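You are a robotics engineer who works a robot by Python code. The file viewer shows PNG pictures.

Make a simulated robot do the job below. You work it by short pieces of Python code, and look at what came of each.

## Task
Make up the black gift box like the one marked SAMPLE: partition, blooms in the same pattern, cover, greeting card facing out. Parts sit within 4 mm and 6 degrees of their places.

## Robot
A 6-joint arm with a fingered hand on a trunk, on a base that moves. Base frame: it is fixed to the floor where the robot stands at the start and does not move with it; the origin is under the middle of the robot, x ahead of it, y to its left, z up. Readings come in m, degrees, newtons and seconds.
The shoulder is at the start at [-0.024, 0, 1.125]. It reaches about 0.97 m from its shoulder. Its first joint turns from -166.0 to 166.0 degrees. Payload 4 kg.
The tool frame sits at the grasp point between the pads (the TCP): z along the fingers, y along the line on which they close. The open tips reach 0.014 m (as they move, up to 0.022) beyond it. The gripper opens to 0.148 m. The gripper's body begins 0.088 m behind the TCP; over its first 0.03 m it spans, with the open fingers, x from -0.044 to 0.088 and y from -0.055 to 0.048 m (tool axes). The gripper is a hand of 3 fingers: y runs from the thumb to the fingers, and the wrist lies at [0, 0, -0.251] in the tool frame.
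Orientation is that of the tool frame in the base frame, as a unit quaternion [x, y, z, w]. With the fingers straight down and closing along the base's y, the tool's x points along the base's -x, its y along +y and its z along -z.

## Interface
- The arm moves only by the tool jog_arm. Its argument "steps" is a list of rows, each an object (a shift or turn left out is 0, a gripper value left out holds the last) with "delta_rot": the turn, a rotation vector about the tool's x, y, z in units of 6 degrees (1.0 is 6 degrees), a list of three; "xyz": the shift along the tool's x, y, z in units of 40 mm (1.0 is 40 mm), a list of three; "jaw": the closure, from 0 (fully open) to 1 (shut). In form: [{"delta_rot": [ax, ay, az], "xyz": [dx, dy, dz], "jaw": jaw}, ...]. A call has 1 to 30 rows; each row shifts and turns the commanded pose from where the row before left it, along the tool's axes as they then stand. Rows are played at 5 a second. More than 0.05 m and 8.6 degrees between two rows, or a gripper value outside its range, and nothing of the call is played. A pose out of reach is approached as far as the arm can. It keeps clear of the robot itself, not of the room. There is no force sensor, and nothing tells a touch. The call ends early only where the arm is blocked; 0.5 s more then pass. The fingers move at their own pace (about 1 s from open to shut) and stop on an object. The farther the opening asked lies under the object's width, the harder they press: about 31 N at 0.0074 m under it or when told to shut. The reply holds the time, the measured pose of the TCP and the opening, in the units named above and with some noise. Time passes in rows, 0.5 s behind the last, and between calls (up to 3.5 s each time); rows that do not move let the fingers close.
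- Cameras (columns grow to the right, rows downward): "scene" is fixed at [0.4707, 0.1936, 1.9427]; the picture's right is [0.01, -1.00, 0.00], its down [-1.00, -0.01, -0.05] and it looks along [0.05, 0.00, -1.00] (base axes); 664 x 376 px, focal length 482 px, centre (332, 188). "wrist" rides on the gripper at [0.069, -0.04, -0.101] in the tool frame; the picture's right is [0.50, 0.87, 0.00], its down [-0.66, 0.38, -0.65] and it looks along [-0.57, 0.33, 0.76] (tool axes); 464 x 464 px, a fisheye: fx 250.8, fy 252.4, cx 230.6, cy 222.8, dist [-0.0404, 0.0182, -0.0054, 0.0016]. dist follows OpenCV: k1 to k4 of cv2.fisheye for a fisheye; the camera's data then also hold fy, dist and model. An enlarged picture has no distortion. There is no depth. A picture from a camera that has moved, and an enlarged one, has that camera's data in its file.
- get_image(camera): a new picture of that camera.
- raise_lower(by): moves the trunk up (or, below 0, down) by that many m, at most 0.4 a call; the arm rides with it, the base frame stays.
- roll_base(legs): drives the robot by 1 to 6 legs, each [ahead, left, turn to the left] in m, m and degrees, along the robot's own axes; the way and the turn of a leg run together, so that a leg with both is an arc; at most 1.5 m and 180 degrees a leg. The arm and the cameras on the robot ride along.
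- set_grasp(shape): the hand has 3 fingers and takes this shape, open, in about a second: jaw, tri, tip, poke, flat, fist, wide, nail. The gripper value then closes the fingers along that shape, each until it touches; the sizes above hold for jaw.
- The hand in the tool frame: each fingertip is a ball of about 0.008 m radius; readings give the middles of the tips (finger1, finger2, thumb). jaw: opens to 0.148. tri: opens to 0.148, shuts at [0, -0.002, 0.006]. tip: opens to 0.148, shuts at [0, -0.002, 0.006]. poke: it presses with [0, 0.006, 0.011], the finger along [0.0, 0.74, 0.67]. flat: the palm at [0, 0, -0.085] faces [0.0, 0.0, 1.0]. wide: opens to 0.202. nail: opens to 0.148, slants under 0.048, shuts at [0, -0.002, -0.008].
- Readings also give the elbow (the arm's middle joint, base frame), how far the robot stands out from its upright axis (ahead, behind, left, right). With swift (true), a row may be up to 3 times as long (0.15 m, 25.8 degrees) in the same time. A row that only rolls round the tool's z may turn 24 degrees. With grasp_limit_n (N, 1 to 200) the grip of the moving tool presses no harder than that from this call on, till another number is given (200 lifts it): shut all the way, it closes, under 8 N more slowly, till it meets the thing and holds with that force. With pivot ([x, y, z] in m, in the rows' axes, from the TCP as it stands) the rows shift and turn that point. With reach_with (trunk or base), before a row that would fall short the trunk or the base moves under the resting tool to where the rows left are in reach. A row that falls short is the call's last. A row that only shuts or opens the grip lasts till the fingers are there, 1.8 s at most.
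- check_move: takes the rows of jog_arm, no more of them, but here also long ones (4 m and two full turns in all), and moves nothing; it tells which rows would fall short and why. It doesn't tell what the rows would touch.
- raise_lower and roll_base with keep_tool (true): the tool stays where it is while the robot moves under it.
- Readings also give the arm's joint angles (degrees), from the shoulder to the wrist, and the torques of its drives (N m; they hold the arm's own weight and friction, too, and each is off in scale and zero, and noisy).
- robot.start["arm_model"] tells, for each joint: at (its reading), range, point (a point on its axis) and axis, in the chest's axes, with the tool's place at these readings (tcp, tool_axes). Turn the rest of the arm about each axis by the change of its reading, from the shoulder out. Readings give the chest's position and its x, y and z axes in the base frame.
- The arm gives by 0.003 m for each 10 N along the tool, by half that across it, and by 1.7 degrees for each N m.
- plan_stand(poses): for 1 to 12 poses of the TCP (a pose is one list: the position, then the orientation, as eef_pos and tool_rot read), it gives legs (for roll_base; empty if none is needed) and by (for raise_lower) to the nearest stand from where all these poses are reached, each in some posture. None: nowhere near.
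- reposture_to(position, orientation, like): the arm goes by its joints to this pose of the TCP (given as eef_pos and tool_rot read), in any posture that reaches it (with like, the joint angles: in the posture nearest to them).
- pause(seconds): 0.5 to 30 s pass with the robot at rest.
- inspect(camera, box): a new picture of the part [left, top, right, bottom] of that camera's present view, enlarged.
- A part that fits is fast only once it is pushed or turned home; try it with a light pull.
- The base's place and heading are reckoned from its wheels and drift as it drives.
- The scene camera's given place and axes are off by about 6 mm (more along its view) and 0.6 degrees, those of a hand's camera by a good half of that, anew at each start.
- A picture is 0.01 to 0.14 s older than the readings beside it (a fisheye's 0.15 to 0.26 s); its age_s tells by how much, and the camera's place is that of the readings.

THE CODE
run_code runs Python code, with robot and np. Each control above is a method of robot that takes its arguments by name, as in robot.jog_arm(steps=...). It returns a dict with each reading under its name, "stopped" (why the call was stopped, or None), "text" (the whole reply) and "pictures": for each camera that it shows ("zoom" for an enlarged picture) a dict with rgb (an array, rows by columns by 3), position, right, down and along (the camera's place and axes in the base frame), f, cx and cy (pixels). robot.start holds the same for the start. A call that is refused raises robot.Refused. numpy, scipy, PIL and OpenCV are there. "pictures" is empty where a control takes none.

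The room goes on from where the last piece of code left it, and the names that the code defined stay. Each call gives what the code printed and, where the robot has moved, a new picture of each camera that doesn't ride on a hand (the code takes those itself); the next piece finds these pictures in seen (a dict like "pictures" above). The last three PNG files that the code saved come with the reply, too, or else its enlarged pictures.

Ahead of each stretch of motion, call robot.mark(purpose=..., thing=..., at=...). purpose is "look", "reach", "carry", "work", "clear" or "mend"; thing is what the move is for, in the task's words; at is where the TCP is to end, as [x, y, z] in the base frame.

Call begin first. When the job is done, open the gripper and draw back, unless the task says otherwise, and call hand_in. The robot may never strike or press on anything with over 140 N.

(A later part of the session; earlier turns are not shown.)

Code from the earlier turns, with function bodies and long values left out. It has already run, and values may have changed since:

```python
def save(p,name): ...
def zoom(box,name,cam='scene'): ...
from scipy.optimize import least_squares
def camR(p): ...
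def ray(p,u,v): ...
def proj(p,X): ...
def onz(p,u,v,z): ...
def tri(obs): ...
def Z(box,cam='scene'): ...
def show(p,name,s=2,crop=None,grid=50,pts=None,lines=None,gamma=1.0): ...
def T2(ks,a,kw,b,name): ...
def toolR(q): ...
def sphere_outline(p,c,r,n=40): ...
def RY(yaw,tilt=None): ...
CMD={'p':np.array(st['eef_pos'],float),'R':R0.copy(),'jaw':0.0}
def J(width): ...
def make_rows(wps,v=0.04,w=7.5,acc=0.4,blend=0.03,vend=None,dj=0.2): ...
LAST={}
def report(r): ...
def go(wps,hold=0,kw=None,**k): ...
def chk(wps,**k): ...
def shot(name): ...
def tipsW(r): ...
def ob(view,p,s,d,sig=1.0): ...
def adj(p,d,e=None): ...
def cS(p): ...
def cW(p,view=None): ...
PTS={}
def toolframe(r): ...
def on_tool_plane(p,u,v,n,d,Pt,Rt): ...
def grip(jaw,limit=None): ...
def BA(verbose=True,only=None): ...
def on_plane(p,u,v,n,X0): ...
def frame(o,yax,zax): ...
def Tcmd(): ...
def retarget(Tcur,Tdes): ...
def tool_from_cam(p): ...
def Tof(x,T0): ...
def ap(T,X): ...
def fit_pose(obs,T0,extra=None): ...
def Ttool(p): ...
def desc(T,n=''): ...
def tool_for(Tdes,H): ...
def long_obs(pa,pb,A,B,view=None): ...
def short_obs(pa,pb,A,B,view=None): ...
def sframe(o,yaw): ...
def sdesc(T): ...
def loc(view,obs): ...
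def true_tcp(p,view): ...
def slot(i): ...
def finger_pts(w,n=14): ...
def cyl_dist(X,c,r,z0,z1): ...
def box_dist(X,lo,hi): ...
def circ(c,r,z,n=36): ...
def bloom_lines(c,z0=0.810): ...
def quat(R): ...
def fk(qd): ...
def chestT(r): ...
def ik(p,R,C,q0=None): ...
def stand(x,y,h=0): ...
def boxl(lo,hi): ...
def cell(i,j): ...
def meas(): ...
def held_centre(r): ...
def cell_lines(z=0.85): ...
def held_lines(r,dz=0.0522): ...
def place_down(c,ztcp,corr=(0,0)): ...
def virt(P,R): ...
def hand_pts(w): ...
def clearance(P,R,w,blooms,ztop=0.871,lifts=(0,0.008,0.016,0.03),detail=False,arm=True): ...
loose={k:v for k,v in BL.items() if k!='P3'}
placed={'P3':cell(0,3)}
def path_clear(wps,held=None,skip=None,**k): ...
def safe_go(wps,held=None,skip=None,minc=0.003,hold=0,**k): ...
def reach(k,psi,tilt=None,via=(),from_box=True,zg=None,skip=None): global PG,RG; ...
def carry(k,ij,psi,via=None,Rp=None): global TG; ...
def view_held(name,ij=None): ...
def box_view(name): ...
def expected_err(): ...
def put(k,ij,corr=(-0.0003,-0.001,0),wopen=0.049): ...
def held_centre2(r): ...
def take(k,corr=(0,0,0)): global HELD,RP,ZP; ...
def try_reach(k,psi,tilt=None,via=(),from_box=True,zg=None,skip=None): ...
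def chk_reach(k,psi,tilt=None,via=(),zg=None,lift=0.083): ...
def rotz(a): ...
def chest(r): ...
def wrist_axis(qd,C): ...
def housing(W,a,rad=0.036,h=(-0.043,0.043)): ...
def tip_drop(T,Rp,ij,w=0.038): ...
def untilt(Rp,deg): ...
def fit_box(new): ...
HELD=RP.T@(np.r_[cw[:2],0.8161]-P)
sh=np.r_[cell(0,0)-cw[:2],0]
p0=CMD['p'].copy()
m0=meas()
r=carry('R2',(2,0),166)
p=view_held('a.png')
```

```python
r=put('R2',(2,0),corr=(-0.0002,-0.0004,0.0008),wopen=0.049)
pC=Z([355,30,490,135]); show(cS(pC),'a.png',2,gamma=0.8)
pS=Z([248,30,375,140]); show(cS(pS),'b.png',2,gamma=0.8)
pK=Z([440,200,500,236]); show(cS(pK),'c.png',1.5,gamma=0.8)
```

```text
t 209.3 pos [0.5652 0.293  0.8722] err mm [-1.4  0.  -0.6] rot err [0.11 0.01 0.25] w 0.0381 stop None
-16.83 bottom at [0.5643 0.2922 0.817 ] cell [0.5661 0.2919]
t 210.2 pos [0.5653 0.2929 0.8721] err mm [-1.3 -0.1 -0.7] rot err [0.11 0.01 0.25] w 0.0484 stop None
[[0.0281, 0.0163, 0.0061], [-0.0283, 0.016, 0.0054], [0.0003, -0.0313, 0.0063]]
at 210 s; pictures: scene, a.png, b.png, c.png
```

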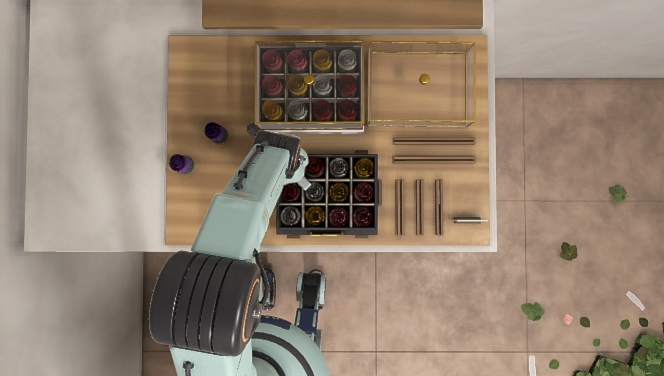

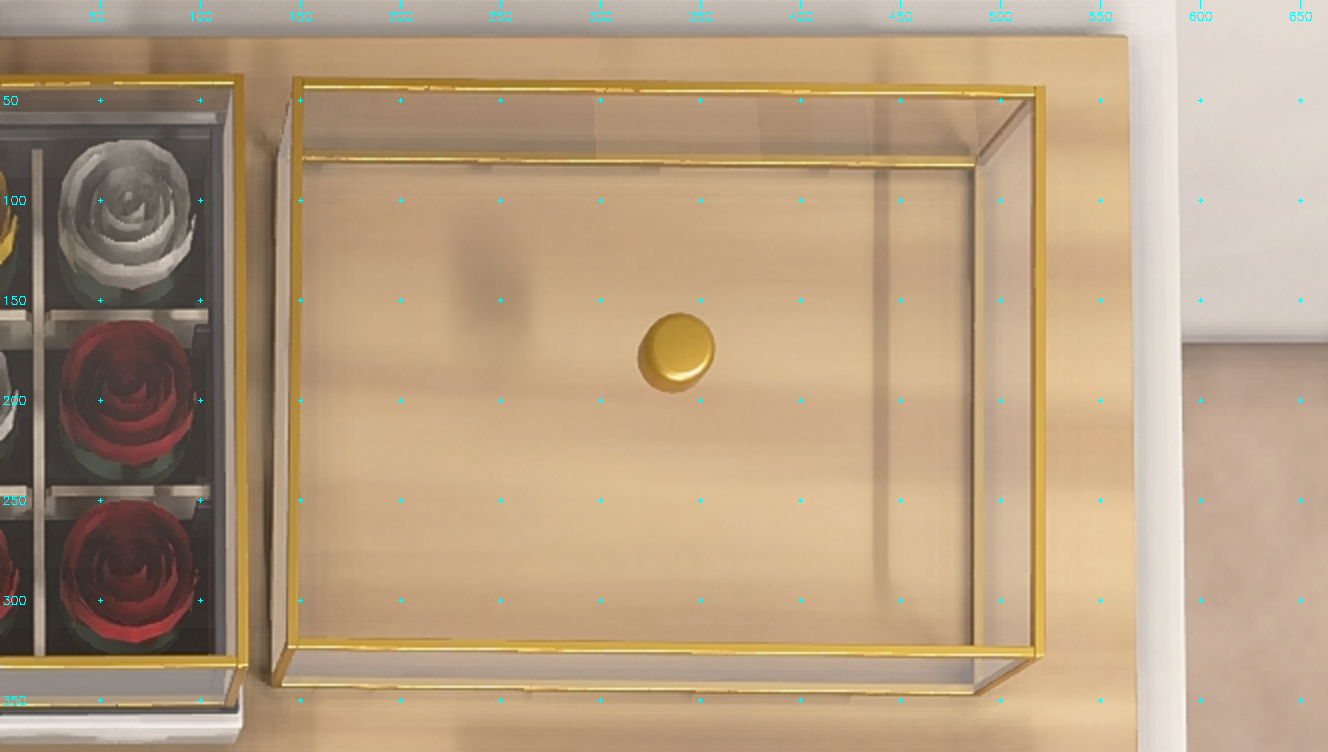

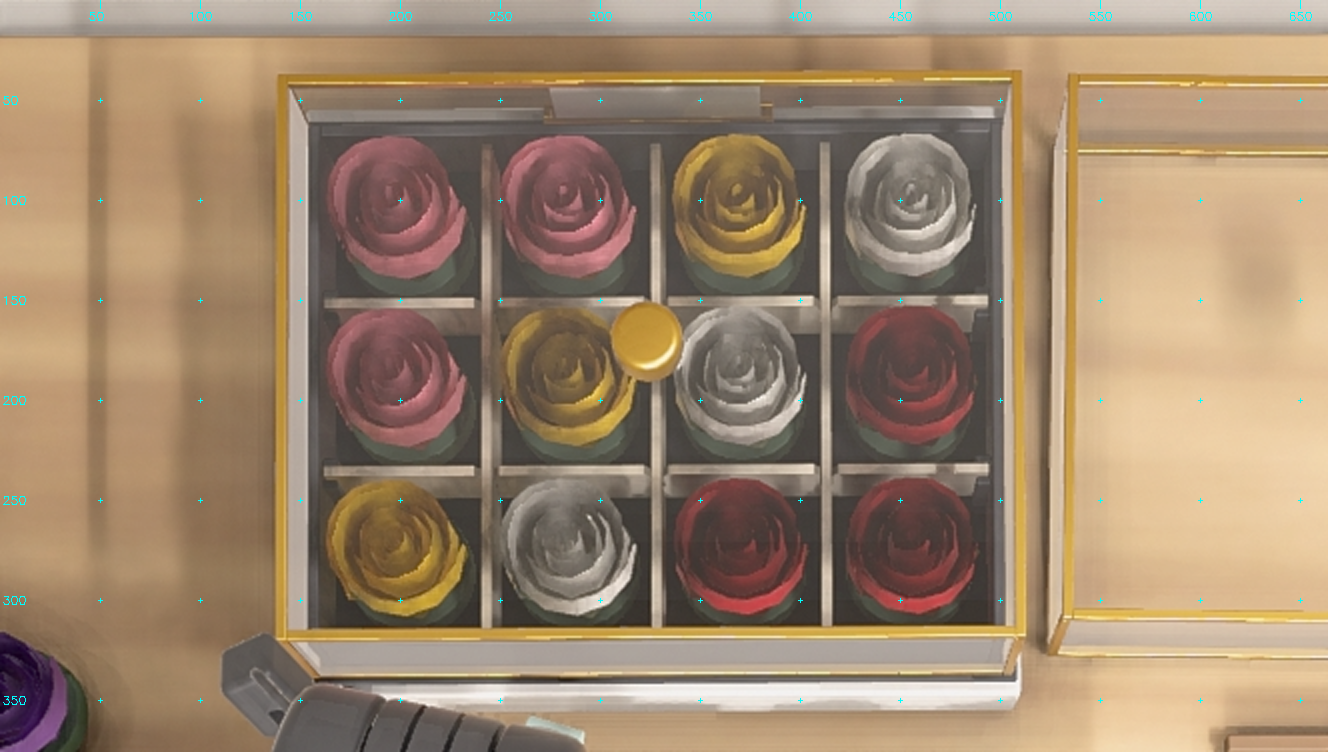

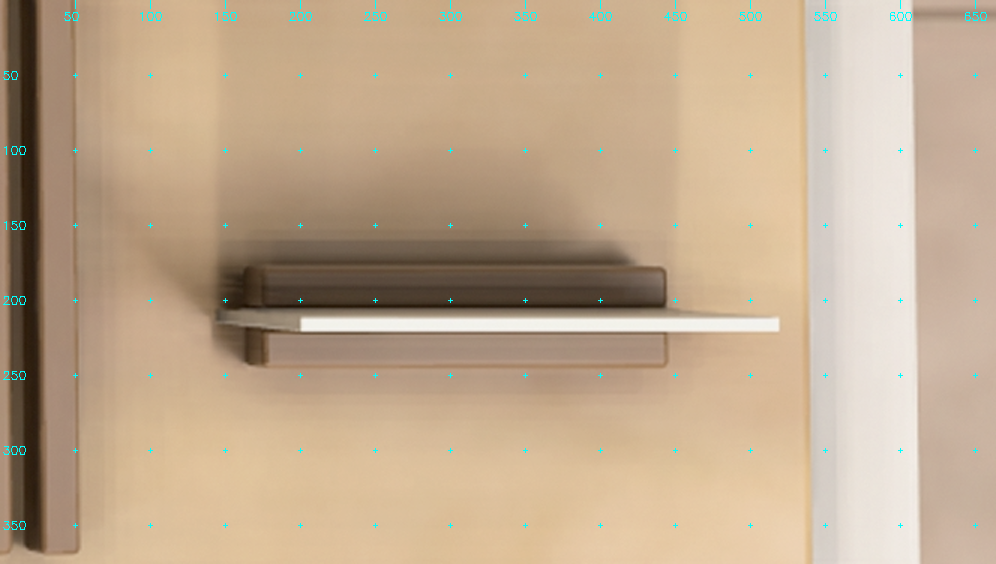

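```python
c=cS(pC)
top={'FL':(146.3,38.3),'FR':(522.5,43),'NR':(522,328.3),'NL':(143.7,324)}
for z in (0.883,0.885,0.887,0.889):
    X={k:onz(c,*v,z) for k,v in top.items()}; f=fit_box({'c'+k:v for k,v in X.items()}); print(z,f,X['NL'],X['NR'])
print(onz(c,135.5,343,0.811),onz(c,488,348,0.811))
for z in (0.905,0.91,0.915,0.92): print(z,onz(c,339.8,173.5,z),onz(c,336,179,z),np.linalg.norm(onz(c,339.8-17.6,173.5,z)-onz(c,339.8+17.6,173.5,z)))
k=cS(pK)
print('card top',onz(k,200,216,0.8607),onz(k,519,216,0.8607),onz(k,300,211.5,0.8607)-onz(k,300,220.5,0.8607))
print('card bottom left',[onz(k,145,211,z) for z in (0.811,0.813,0.815)])
print('rack',onz(k,176,177,0.825),onz(k,443,177,0.825),onz(k,178,243,0.825),onz(k,176,204,0.825),onz(k,178,221,0.825),[onz(k,163,177,0.811)])
```

```text
0.883 (array([ 0.7594, -0.0018]), np.float64(-0.12996356674036857), np.float64(-0.12895561836219857), np.float64(0.17866277572205375), np.float64(0.23333820316315929)) [0.6702 0.115  0.883 ] [ 0.6699 -0.1181  0.883 ]
0.885 (array([ 0.7589, -0.0014]), np.float64(-0.12996356674035317), np.float64(-0.12895561836218342), np.float64(0.1783252617091218), np.float64(0.23289740113821805)) [0.6698 0.1152 0.885 ] [ 0.6696 -0.1176  0.885 ]
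0.887 (array([ 0.7583, -0.001 ]), np.float64(-0.12996356674033774), np.float64(-0.12895561836218603), np.float64(0.17798774769618986), np.float64(0.2324565991132767)) [0.6695 0.1153 0.887 ] [ 0.6692 -0.117   0.887 ]
0.889 (array([ 0.7578, -0.0007]), np.float64(-0.12996356674036338), np.float64(-0.12895561836218858), np.float64(0.1776502336832581), np.float64(0.23201579708833542)) [0.6691 0.1154 0.889 ] [ 0.6688 -0.1164  0.889 ]
[0.6709 0.1152 0.811 ] [ 0.67   -0.1168  0.811 ]
0.905 [ 0.7593 -0.0016  0.905 ] [0.7559 0.0007 0.905 ] 0.02132421205683693
0.91 [ 0.7579 -0.0006  0.91  ] [0.7545 0.0017 0.91  ] 0.021221365309447994
0.915 [0.7565 0.0003 0.915 ] [0.7531 0.0026 0.915 ] 0.02111851856205906
0.92 [0.7551 0.0012 0.92  ] [0.7518 0.0035 0.92  ] 0.021015671814670123
card top [ 0.4508 -0.0837  0.8607] [ 0.4516 -0.1518  0.8607] [ 0.0019 -0.     -0.    ]
card bottom left [array([ 0.4507, -0.084 ,  0.811 ]), array([ 0.4508, -0.0835,  0.813 ]), array([ 0.4508, -0.083 ,  0.815 ])]
rack [ 0.4586 -0.0874  0.825 ] [ 0.4593 -0.1464  0.825 ] [ 0.4441 -0.0879  0.825 ] [ 0.4527 -0.0874  0.825 ] [ 0.4489 -0.0879  0.825 ] [array([ 0.4584, -0.088 ,  0.811 ])]
at 210 s; pictures: none, as the robot has not moved
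```

```python
print(LAST['robot x, y, heading'],LAST['chest position'])
KN=np.array([0.7588,-0.0012])
poses={'knob':((*KN,0.906),RY(90,[0,-6,0])),'lift':((0.74,-0.003,0.945),RY(90,[0,-6,0])),'lift2':((0.69,-0.005,0.985),RY(90,[0,-6,0])),'over':((0.512,0.209,0.985),RY(90,[0,-6,0])),'down':((0.512,0.209,0.91),RY(90,[0,-6,0])),
 'card':((0.454,-0.118,0.862),RY(90,[0,-4,0])),'cardup':((0.44,-0.118,0.93),RY(90,[0,-4,0])),'ins0':((0.39,0.207,0.905),RY(90,[0,-24,0])),'ins':((0.402,0.207,0.88),RY(90,[0,-24,0])),'push':((0.375,0.207,0.865),RY(90,[0,-24,0]))}
for st in ((0.085,0.03),(0.07,-0.08),(0.08,-0.10),(0.075,-0.05)):
    C=stand(*st); print(st)
    for n,(p_,R_) in poses.items():
        az=np.degrees(np.arctan2(p_[1]-st[1],p_[0]-st[0]))
        q,e=ik(np.array(p_),R_,C,np.array([-az,30,0,110,0,30,0])); print('   ',n,np.round(q),round(e,1))
```

```text
[0.1458, 0.3593, -0.5] [0.0947, 0.3612, 1.1296]
(0.085, 0.03)
    knob [ 3. 53.  0. 56.  1. 58. -3.] 0.0
    lift [ 3. 47.  0. 62.  1. 58. -3.] 0.0
    lift2 [ 3. 36.  0. 76.  1. 54. -4.] 0.0
    over [-24.  17.   0. 111.  -8.  40.  30.] 0.0
    down [-23.  25.   0. 113. -11.  30.  32.] 0.0
    card [ 22.  26.   0. 124.  13.  19. -34.] 0.0
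    cardup [ 23.  16.   0. 126.  10.  28. -31.] 0.0
    ins0 [ -38.   15.    0.  146. -108.   20.  143.] 0.0
    ins [ -36.   21.    0.  144. -120.   21.  154.] 0.0
    push [ -40.   23.    0.  147. -127.   25.  164.] 1.1
(0.07, -0.08)
    knob [-7. 58.  0. 47. -2. 62.  7.] 0.0
    lift [-7. 51.  0. 54. -2. 61.  7.] 0.0
    lift2 [-7. 39.  0. 71. -2. 57.  8.] 0.0
    over [-34.  26.   0.  97. -11.  47.  41.] 0.0
    down [-34.  33.   0.  99. -12.  37.  43.] 0.0
    card [  6.  25.   0. 127.   4.  17.  -9.] 0.0
    cardup [  6.  14.   0. 129.   3.  26.  -8.] 0.0
    ins0 [-50.  23.   0. 130. -77.  24. 122.] 0.0
    ins [-48.  27.   0. 128. -85.  23. 128.] 0.0
    push [-51.  29.   0. 131. -93.  24. 140.] 0.0
(0.08, -0.1)
    knob [-8. 56.  0. 50. -2. 60.  9.] 0.0
    lift [-9. 49.  0. 58. -2. 60.  9.] 0.0
    lift2 [-9. 38.  0. 73. -3. 56. 10.] 0.0
    over [-37.  27.   0.  96. -11.  47.  44.] 0.0
    down [-36.  34.   0.  98. -13.  38.  46.] 0.0
    card [  3.  24.   0. 129.   2.  16.  -5.] 0.0
    cardup [  3.  13.   0. 131.   1.  25.  -4.] 0.0
    ins0 [-53.  24.   0. 128. -74.  26. 121.] 0.0
    ins [-51.  28.   0. 127. -81.  25. 127.] 0.0
    push [-54.  30.   0. 130. -88.  25. 138.] 0.0
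(0.075, -0.05)
    knob [-4. 56.  0. 51. -1. 60.  5.] 0.0
    lift [-4. 49.  0. 58. -1. 60.  5.] 0.0
    lift2 [-4. 37.  0. 73. -1. 56.  5.] 0.0
    over [-32.  23.   0. 101. -10.  44.  38.] 0.0
    down [-31.  31.   0. 103. -12.  35.  41.] 0.0
    card [ 10.  25.   0. 127.   7.  17. -17.] 0.0
    cardup [ 11.  14.   0. 129.   5.  26. -15.] 0.0
    ins0 [-48.  21.   0. 135. -85.  23. 127.] 0.0
    ins [-46.  25.   0. 133. -94.  22. 135.] 0.0
    push [ -49.   27.    0.  136. -102.   24.  147.] 0.0
at 210 s; pictures: none, as the robot has not moved
```

```python
p0=CMD['p'].copy()
robot.mark(purpose='clear',thing='red bloom',at=(p0+[0,-0.02,0.08]).tolist())
r=safe_go([(p0+[0,0,0.04],),(p0+[0.0,-0.02,0.08],RY(150))],v=0.04,w=8,blend=0.012,acc=0.4,skip='R2')
x,y,h=r['robot x, y, heading']; d=rotz(-h)[:2,:2]@np.array([0.08-x,-0.08-y])
robot.mark(purpose='reach',thing='cover',at=[float(KN[0]),float(KN[1]),0.906])
r=robot.roll_base(legs=[[float(d[0]),float(d[1]),0.0]]); print(r['text'])
report(r); STAND=tuple(r['robot x, y, heading'][:2])
CMD['p']=meas()+[0.0005,0.0005,-0.001]; CMD['R']=toolR(LAST['tool_rot']); print(CMD,LAST['eef_pos'],STAND)
box_view('a.png')
```

```text
clearance (0.0092, 'R1*', 0) rows 5
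t 211.6 pos [0.5675 0.2729 0.951 ] err mm [ 0.9 -0.1 -1.8] rot err [ 0.25 -0.05  0.38] w 0.049 stop None
t: 216.1
eef_pos: [0.5039, -0.1703, 0.9506]
tool_rot: [0.965, 0.261, -0.001, -0.003]
gripper_width: 0.049
shape: jaw
fingertips: [[0.0281, 0.0163, 0.0061], [-0.0288, 0.0166, 0.0054], [0.0003, -0.0313, 0.0063]]
joint angles: [11.5, 19.1, 0.0, 113.8, 2.8, 39.7, 45.9]
joint torques: [0.7, -15.9, 0.91, -5.67, -0.14, 0.0, -0.03]
elbow: [0.2608, -0.1135, 1.4432]
trunk travel left (down, up): [-0.275, 0.042]
robot x, y, heading: [0.0822, -0.0839, -0.6]
stands out: [0.489, 0.278, 0.345, 0.26]
chest position: [0.032, -0.0806, 1.1296]
chest axes: [[0.9912, -0.007, -0.1324], [0.007, 1.0, -0.0003], [0.1324, -0.0007, 0.9912]]
t 216.1 pos [ 0.5039 -0.1703  0.9506] err mm [ -62.7 -443.3   -2.2] rot err [0.3  0.2  0.27] w 0.049 stop None
{'p': array([ 0.5044, -0.1698,  0.9496]), 'R': array([[ 0.8637,  0.504 , -0.0035],
       [ 0.5041, -0.8637,  0.0053],
       [-0.0004, -0.0063, -1.    ]]), 'jaw': 0.6689189189189189} [0.5039, -0.1703, 0.9506] (0.0822, -0.0839)
at 216 s; pictures: scene, a.png
```

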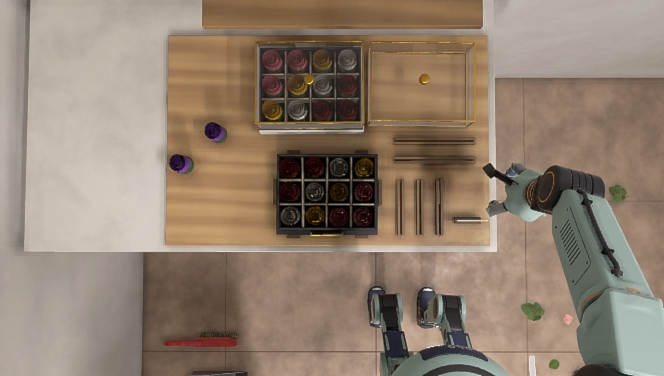

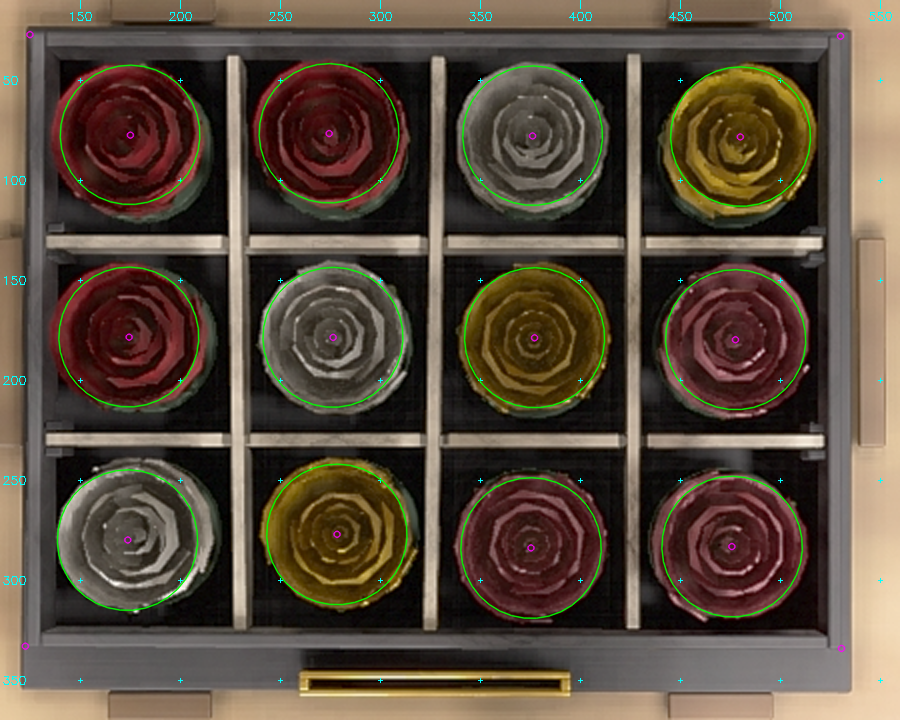

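```python
pA=Z([272,176,380,238]); c=cS(pA)
show(c,'a.png',2,gamma=0.55,lines=cell_lines()+[circ(cell(i,j),0.0212,0.866) for i in range(3) for j in range(4)],grid=25)
w=robot.get_image(camera='wrist')['pictures']['wrist']
show(cW(w),'b.png',2,gamma=0.8,lines=cell_lines()+[[PTS['cardL'],PTS['cardR']]])
p=Z([110,60,360,310],'wrist'); show(cW(p),'c.png',2,gamma=0.8,lines=cell_lines()+[[PTS['cardL'],PTS['cardR']]])
```

```text
at 216 s; pictures: a.png, b.png, c.png
```

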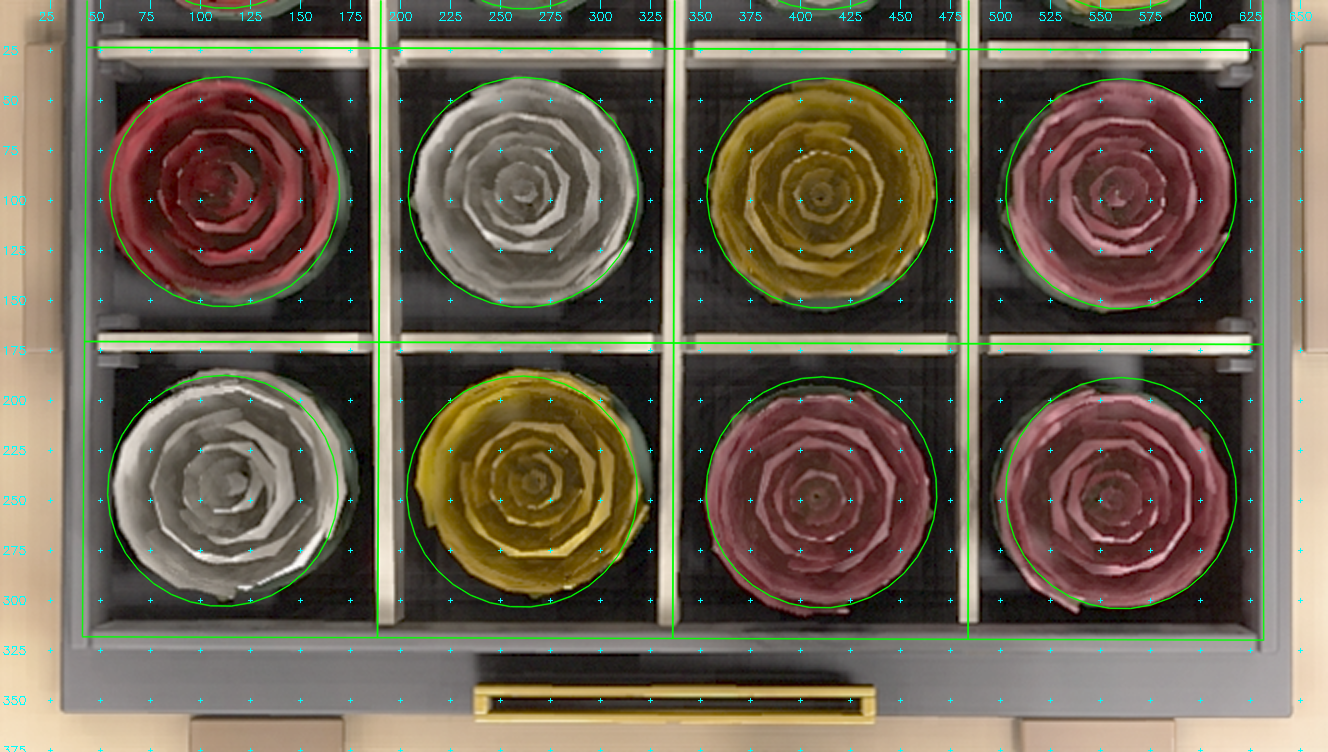

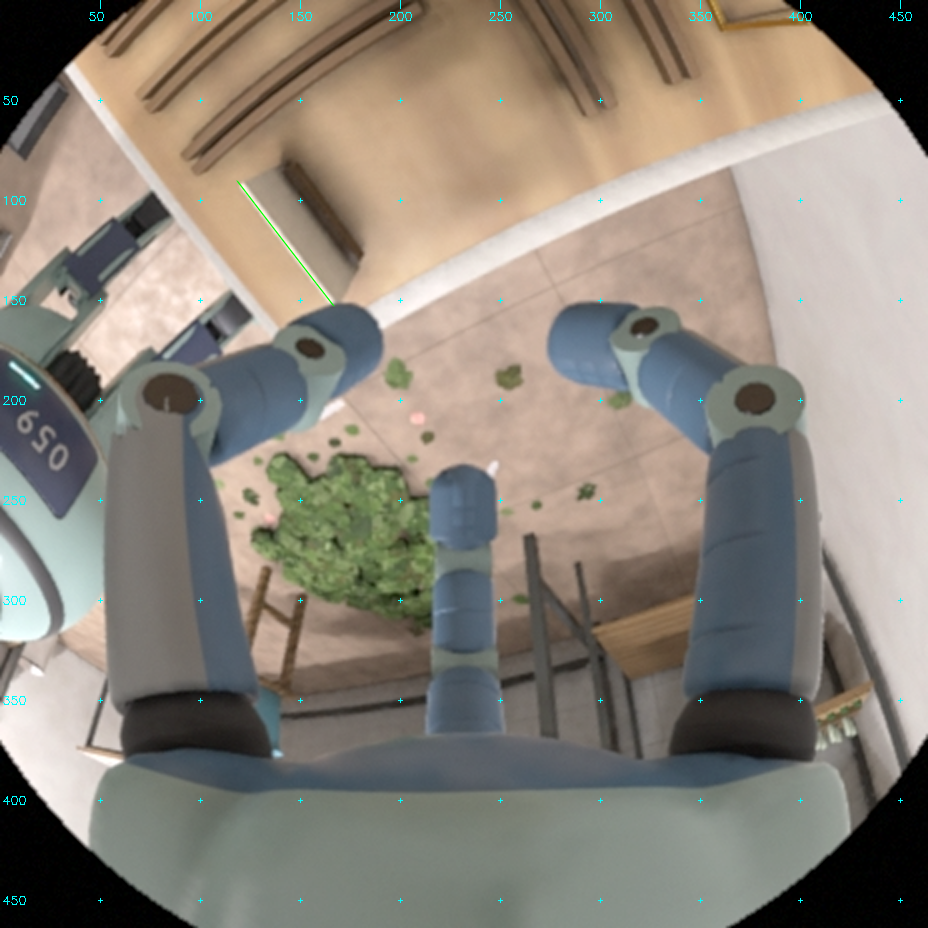

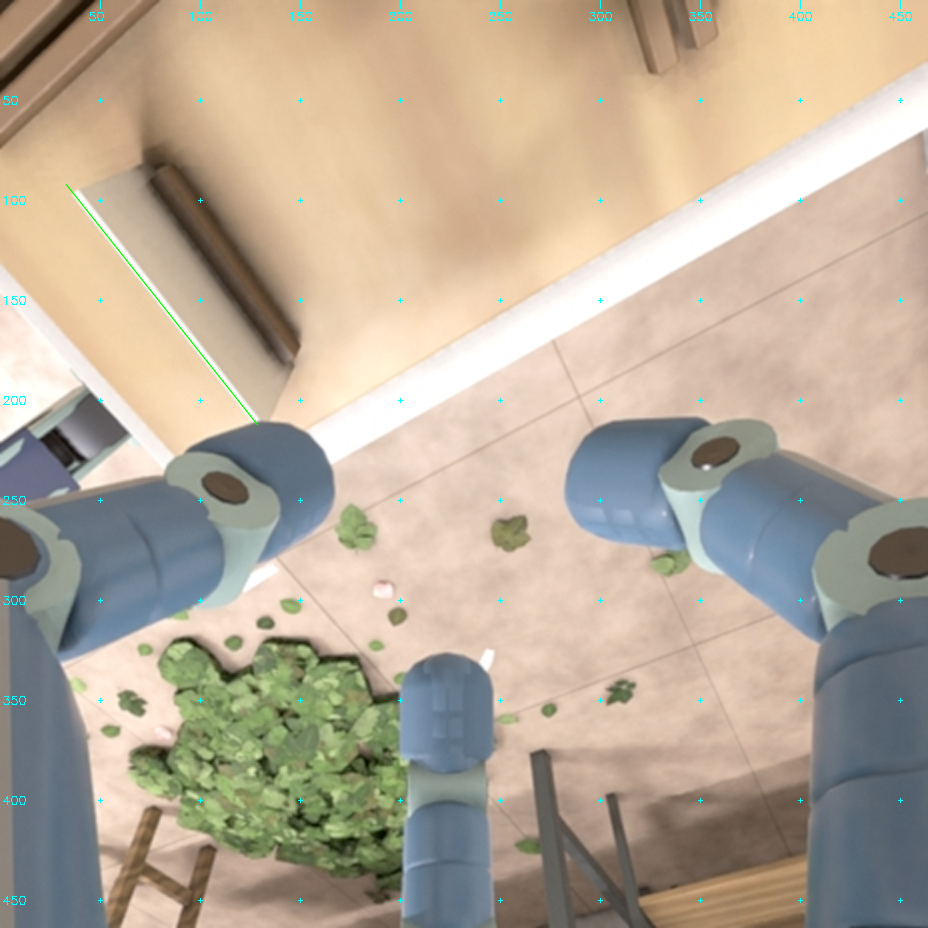

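```python
RG=RY(90,[0,-6,0]); PG=np.r_[KN,0.906]; PG[:2]-=(RG@[0,0,0.006])[:2]
robot.mark(purpose='reach',thing='cover, by its knob',at=PG.tolist())
wp=[((0.715,-0.02,0.955),RG,J(0.042)),(PG+[-0.002,0,0.045],),(PG+[-0.001,0,0.027],)]
print(clearance(PG,RG,0.042,{},lifts=(0,0.01,0.02,0.03),detail=True))
r=safe_go(wp,v=0.045,w=8,blend=0.02,acc=0.34,hold=1)
def cover_lines(ctr,yaw,ztop,R=None):
    Rz=rotz(yaw) if R is None else R; o=np.r_[ctr[:2],ztop]; K=np.array([[1,1],[1,-1],[-1,-1],[-1,1],[1,1]])*[0.089,0.1163]
    T=np.c_[K,np.zeros(5)]@Rz.T+o; B=np.c_[K,np.full(5,-0.075)]@Rz.T+o
    return [T,B]+[[T[i],B[i]] for i in range(4)]
L=cover_lines(KN,-0.13,0.886)+[circ(KN,0.0106,0.907),circ(KN,0.0106,0.895)]
w=robot.get_image(camera='wrist')['pictures']['wrist']; show(cW(w),'a.png',2,gamma=0.8,lines=L)
p=Z([150,110,320,280],'wrist'); show(cW(p),'b.png',2,gamma=0.8,lines=L)
VK1=(p,w,dict(LAST))
```

```text
{'sample': np.float64(0.07401337650071135), 'shelf': np.float64(0.012577755747997396)}
clearance (0.0109, 'shelf', 9) rows 11
t 218.7 pos [ 0.7572 -0.0019  0.9343] err mm [ 0.  -0.7  1.3] rot err [ 0.01 -0.32 -0.16] w 0.0427 stop None
at 219 s; pictures: scene, a.png, b.png
```

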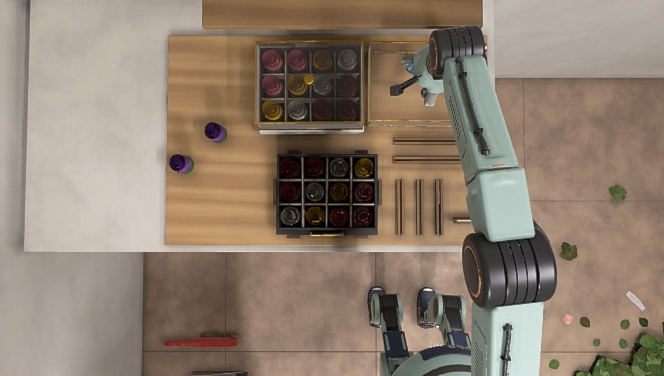

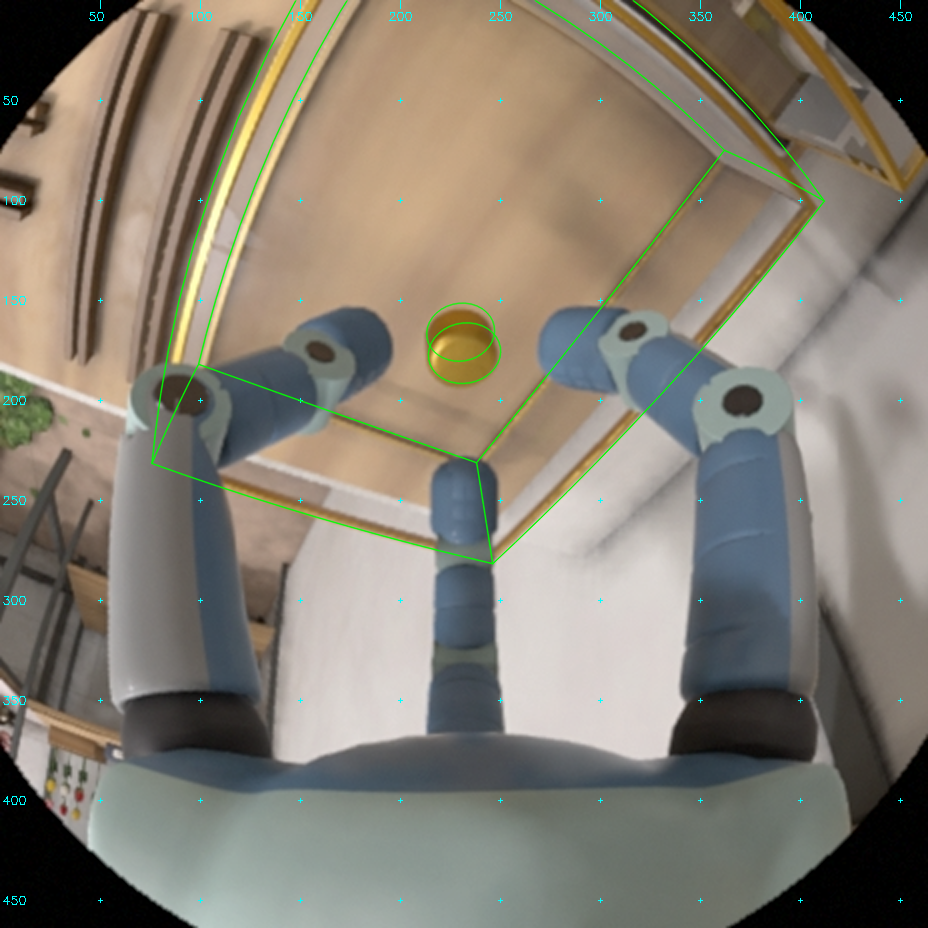

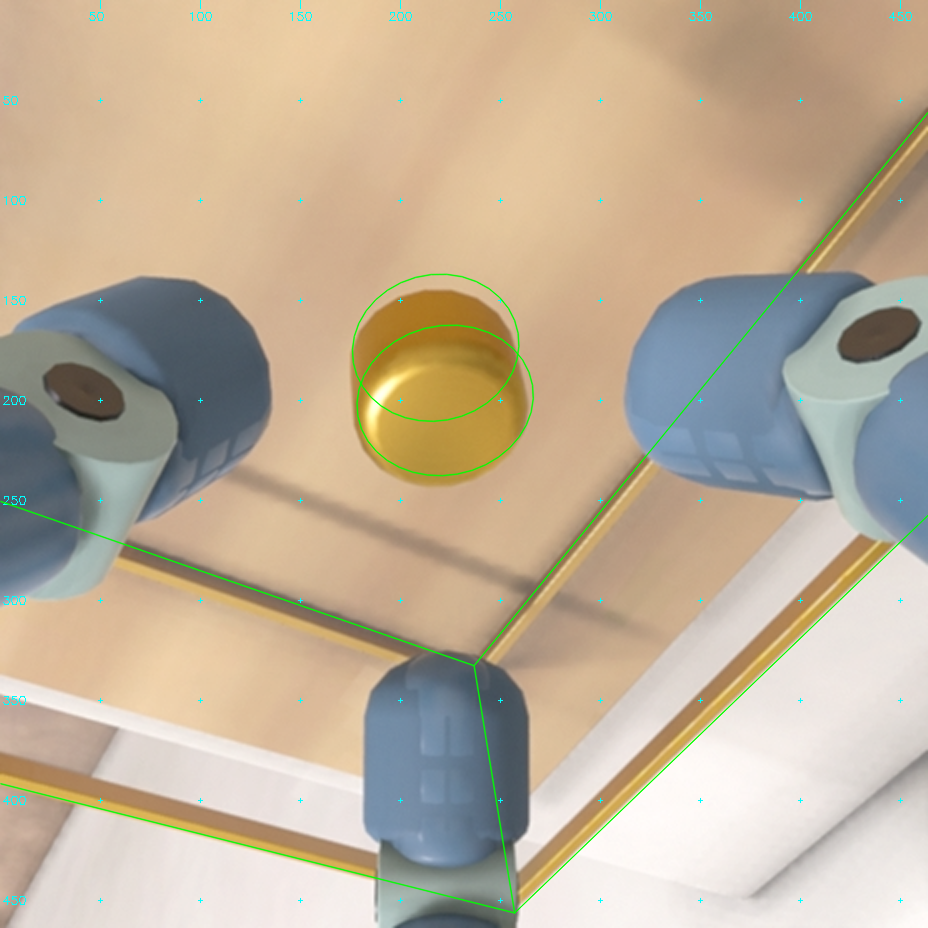

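```python
cw_=cW(p); c=cS(pC)
for nm,a,b in (('top',(339.8,173.5),(219.5,206)),('low',(336,179),(217.5,181))):
    o1,d1=ray(c,*a); o2,d2=ray(cw_,*b)
    t=np.linalg.lstsq(np.c_[d1,-d2],o2-o1,rcond=None)[0]; print(nm,o1+d1*t[0],o2+d2*t[1])
zs=[]
for i,bx in enumerate(([70,0,190,120],[330,20,450,140],[60,130,180,250])):
    q=Z(bx,'wrist'); zs.append(q); show(cW(q),'abc'[i]+'.png',1.6,gamma=0.8,lines=L)
```

```text
top [ 0.7578 -0.0006  0.9103] [ 0.7573 -0.0008  0.9102]
low [ 0.7572 -0.0001  0.9002] [ 0.7574 -0.0001  0.9003]
at 219 s; pictures: a.png, b.png, c.png
```

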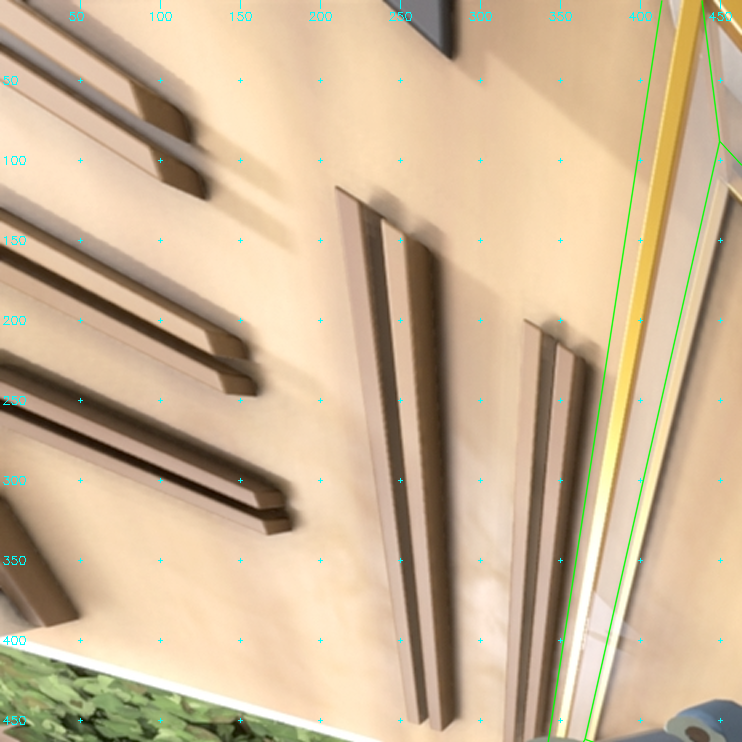

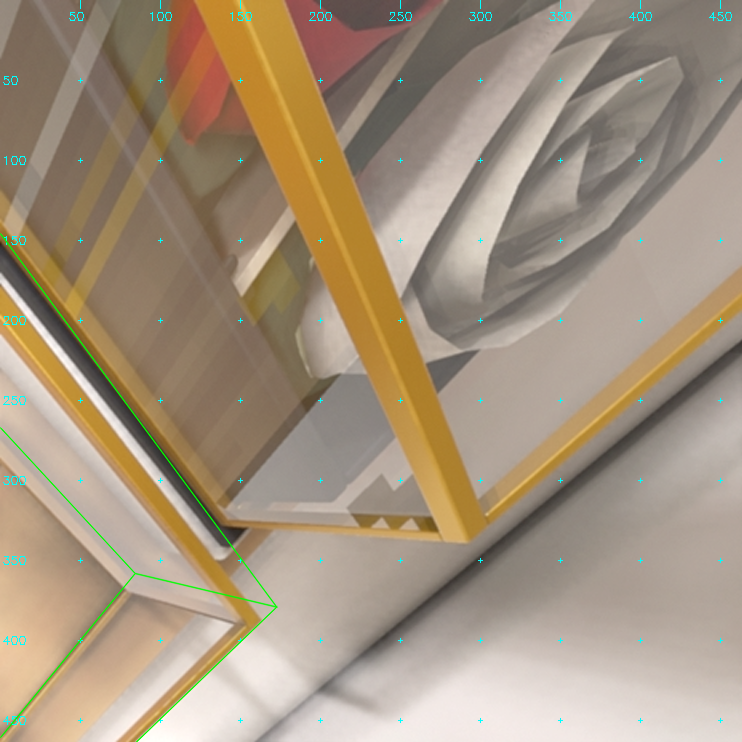

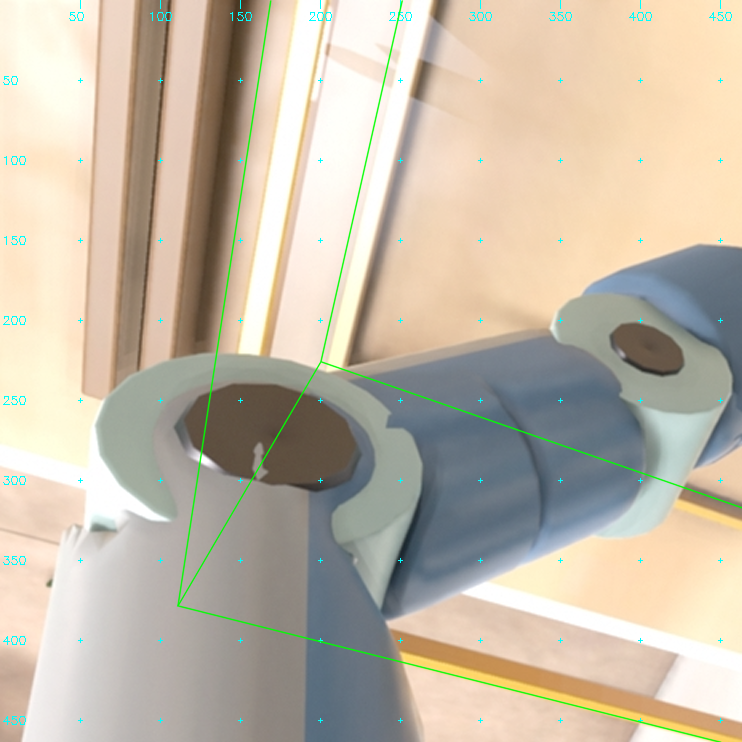

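```python
def line_res(cam,A,B,uv):
    "pixel distance of uv from the projected 3D line AB"
    o,d=ray(cam,*uv); n=np.cross(A-o,B-o); n/=np.linalg.norm(n); return n@d/np.linalg.norm(d)*cam['f']
def cov_pts(x):
    ctr=KN+x[:2]/1000; Rz=rotz(-0.13+x[3]); K={'FL':(1,1),'FR':(1,-1),'NR':(-1,-1),'NL':(-1,1)}
    out={}
    for k,s in K.items():
        out['T'+k]=np.r_[ctr,0.886+x[2]/1000]+Rz@np.r_[np.array(s)*[0.089,0.1163],0]; out['B'+k]=out['T'+k]-[0,0,0.075]
    return out
obs=[(zs[0],'TNL','TNR',(427.5,0)),(zs[0],'TNL','TNR',(388,200)),(zs[0],'TNL','TNR',(350,459)),(zs[2],'TNL','TNR',(185,0)),(zs[2],'TNL','TNR',(148.5,220)),
 (zs[1],'TNL','TFL',(162.5,389)),(zs[1],'TFR','TFL',(162.5,389)),(zs[1],'TNL','TFL',(0,179)),(zs[1],'TFR','TFL',(85.6,462)),(p,'TFR','TFL',(464,258)),(p,'TFR','TFL',(260,454)),(p,'TFR','TNR',(0,391)),(p,'TFR','TNR',(188,438.5))]
cams={id(q):cW(q) for q in zs+[p]}
def res(x):
    Pp=cov_pts(x); return [line_res(cams[id(q)],Pp[a],Pp[b],uv) for q,a,b,uv in obs]
s=least_squares(res,np.zeros(4)); print(s.x,np.round(s.fun,1))
for z in (0.907,0.909,0.911): print(z,onz(cw_,219.5,206,z),onz(cw_,217.5,181,z-0.0105))
```

```text
[ 1.9523 -3.129  -2.4067  0.0495] [-1.   1.5 -1.3  0.5  0.4  1.1  0.2  0.5 -0.4  1.   0.6  0.9  0.6]
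0.907 [ 0.7587 -0.0025  0.907 ] [ 0.7589 -0.0019  0.8965]
0.909 [ 0.7578 -0.0014  0.909 ] [ 0.7581 -0.0009  0.8985]
0.911 [ 0.757  -0.0004  0.911 ] [0.7573 0.0001 0.9005]
at 219 s; pictures: none, as the robot has not moved
```

```python
PG=np.array([0.7600,-0.0035,0.9045]); PG[:2]-=(RG@[0,0,0.006])[:2]
d=PG-expected_err()-CMD['p']; p0=CMD['p'].copy(); print(d)
r=go([(p0+d*[0.8,1,0.4],None,J(0.036)),(p0+d,)],v=0.016,acc=0.5,blend=0.004)
p=Z([150,110,320,280],'wrist'); show(cW(p),'a.png',2,gamma=0.8,lines=[circ((0.760,-0.0035),0.0106,0.9045),circ((0.760,-0.0035),0.0106,0.8935)])
VK2=(p,dict(LAST))
```

```text
[ 0.0028 -0.0019 -0.0288]
t 219.8 pos [ 0.7587 -0.0055  0.9067] err mm [-1.3 -2.4  2.5] rot err [ 0.09 -0.4  -0.16] w 0.037 stop None
at 220 s; pictures: scene, a.png
```

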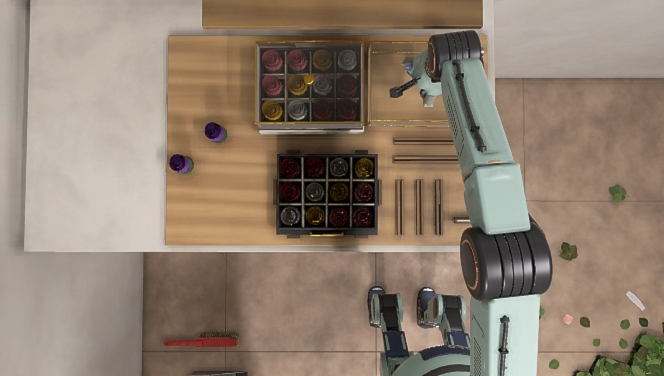

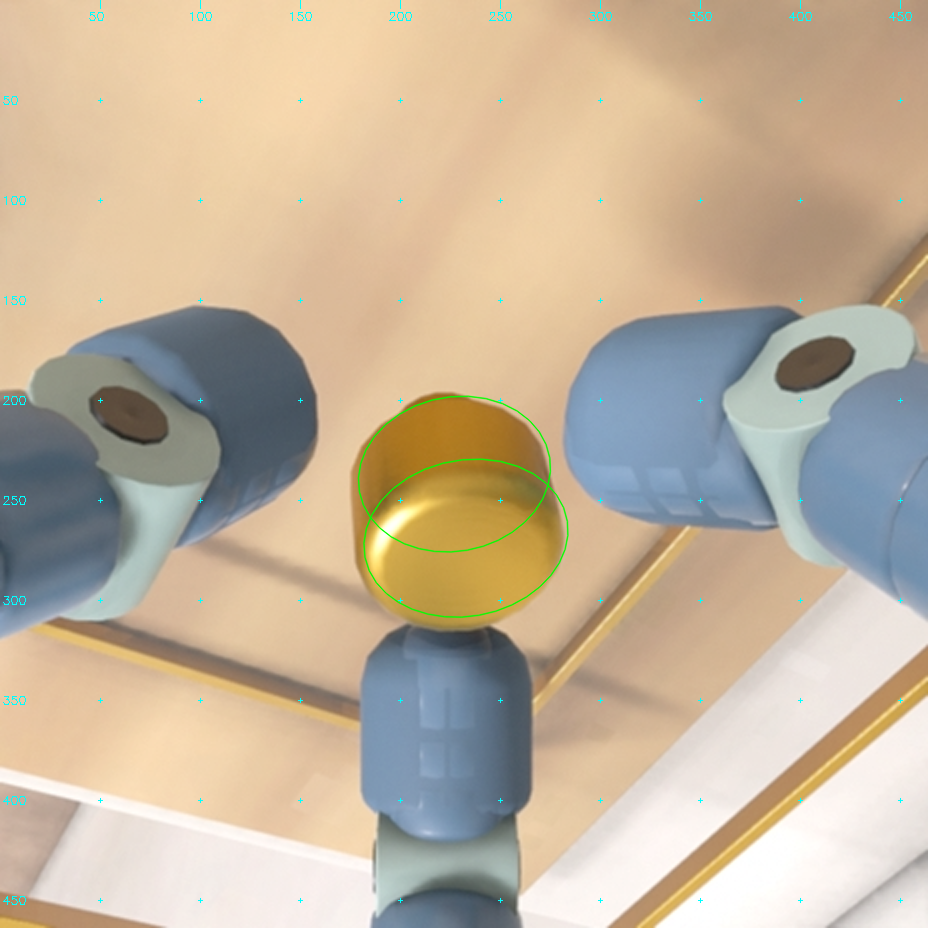

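```python
c1=cW(VK1[0]); c2=cW(p)
for nm,a,b in (('top',(219.5,206),(229.5,275.5)),('low',(217.5,181),(225,238))):
    o1,d1=ray(c1,*a); o2,d2=ray(c2,*b)
    t=np.linalg.lstsq(np.c_[d1,-d2],o2-o1,rcond=None)[0]; print(nm,o1+d1*t[0],o2+d2*t[1])
for z in (0.903,0.905,0.907,0.909):
    print(z,onz(c2,229.5,275.5,z),onz(c1,219.5,206,z))
P,R=toolframe(LAST); print(np.array(LAST['fingertips'])@R.T+P)
```

```text
top [ 0.7578 -0.0014  0.909 ] [ 0.7574 -0.0017  0.909 ]
low [ 0.761  -0.0045  0.8911] [ 0.7605 -0.0049  0.8911]
0.903 [ 0.7607 -0.0058  0.903 ] [ 0.7604 -0.0047  0.903 ]
0.905 [ 0.7596 -0.0045  0.905 ] [ 0.7595 -0.0036  0.905 ]
0.907 [ 0.7585 -0.0031  0.907 ] [ 0.7587 -0.0025  0.907 ]
0.909 [ 0.7574 -0.0017  0.909 ] [ 0.7578 -0.0014  0.909 ]
[[ 0.7716  0.0158  0.9038]
 [ 0.7708 -0.028   0.903 ]
 [ 0.7327 -0.0051  0.8982]]
at 220 s; pictures: none, as the robot has not moved
```

```python
r=go([(CMD['p']+[0.0003,0.0017,-0.003],None,J(0.030))],v=0.016,acc=1)
r=grip(1.0,18)
P,RP=toolframe(r); print(np.array(r['fingertips'])@RP.T+P)
p=Z([150,110,320,280],'wrist'); show(cW(p),'a.png',2,gamma=0.8,lines=[circ((0.760,-0.0035),0.0106,0.9045),circ((0.760,-0.0035),0.0106,0.8935)])
w=robot.get_image(camera='wrist')['pictures']['wrist']; Pp=cov_pts(s.x)
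show(cW(w),'b.png',2,gamma=0.8,lines=cover_lines(KN+s.x[:2]/1000,-0.13+s.x[3],0.886+s.x[2]/1000))
VK3=(p,w,dict(LAST))
```

```text
t 220.5 pos [ 0.7607 -0.0032  0.9035] err mm [ 0.4 -1.8  2.3] rot err [ 0.09 -0.4  -0.16] w 0.0332 stop None
t 222.0 pos [ 0.7603 -0.0032  0.903 ] err mm [ 0.  -1.8  1.8] rot err [ 0.09 -0.4  -0.16] w 0.0168 stop None
[[0.0131, 0.008, 0.0055], [-0.0149, 0.0095, 0.0049], [-0.0001, -0.016, 0.0064]]
[[ 0.7689  0.0099  0.8984]
 [ 0.7702 -0.0181  0.8992]
 [ 0.7451 -0.0032  0.8949]]
at 222 s; pictures: scene, a.png, b.png
```

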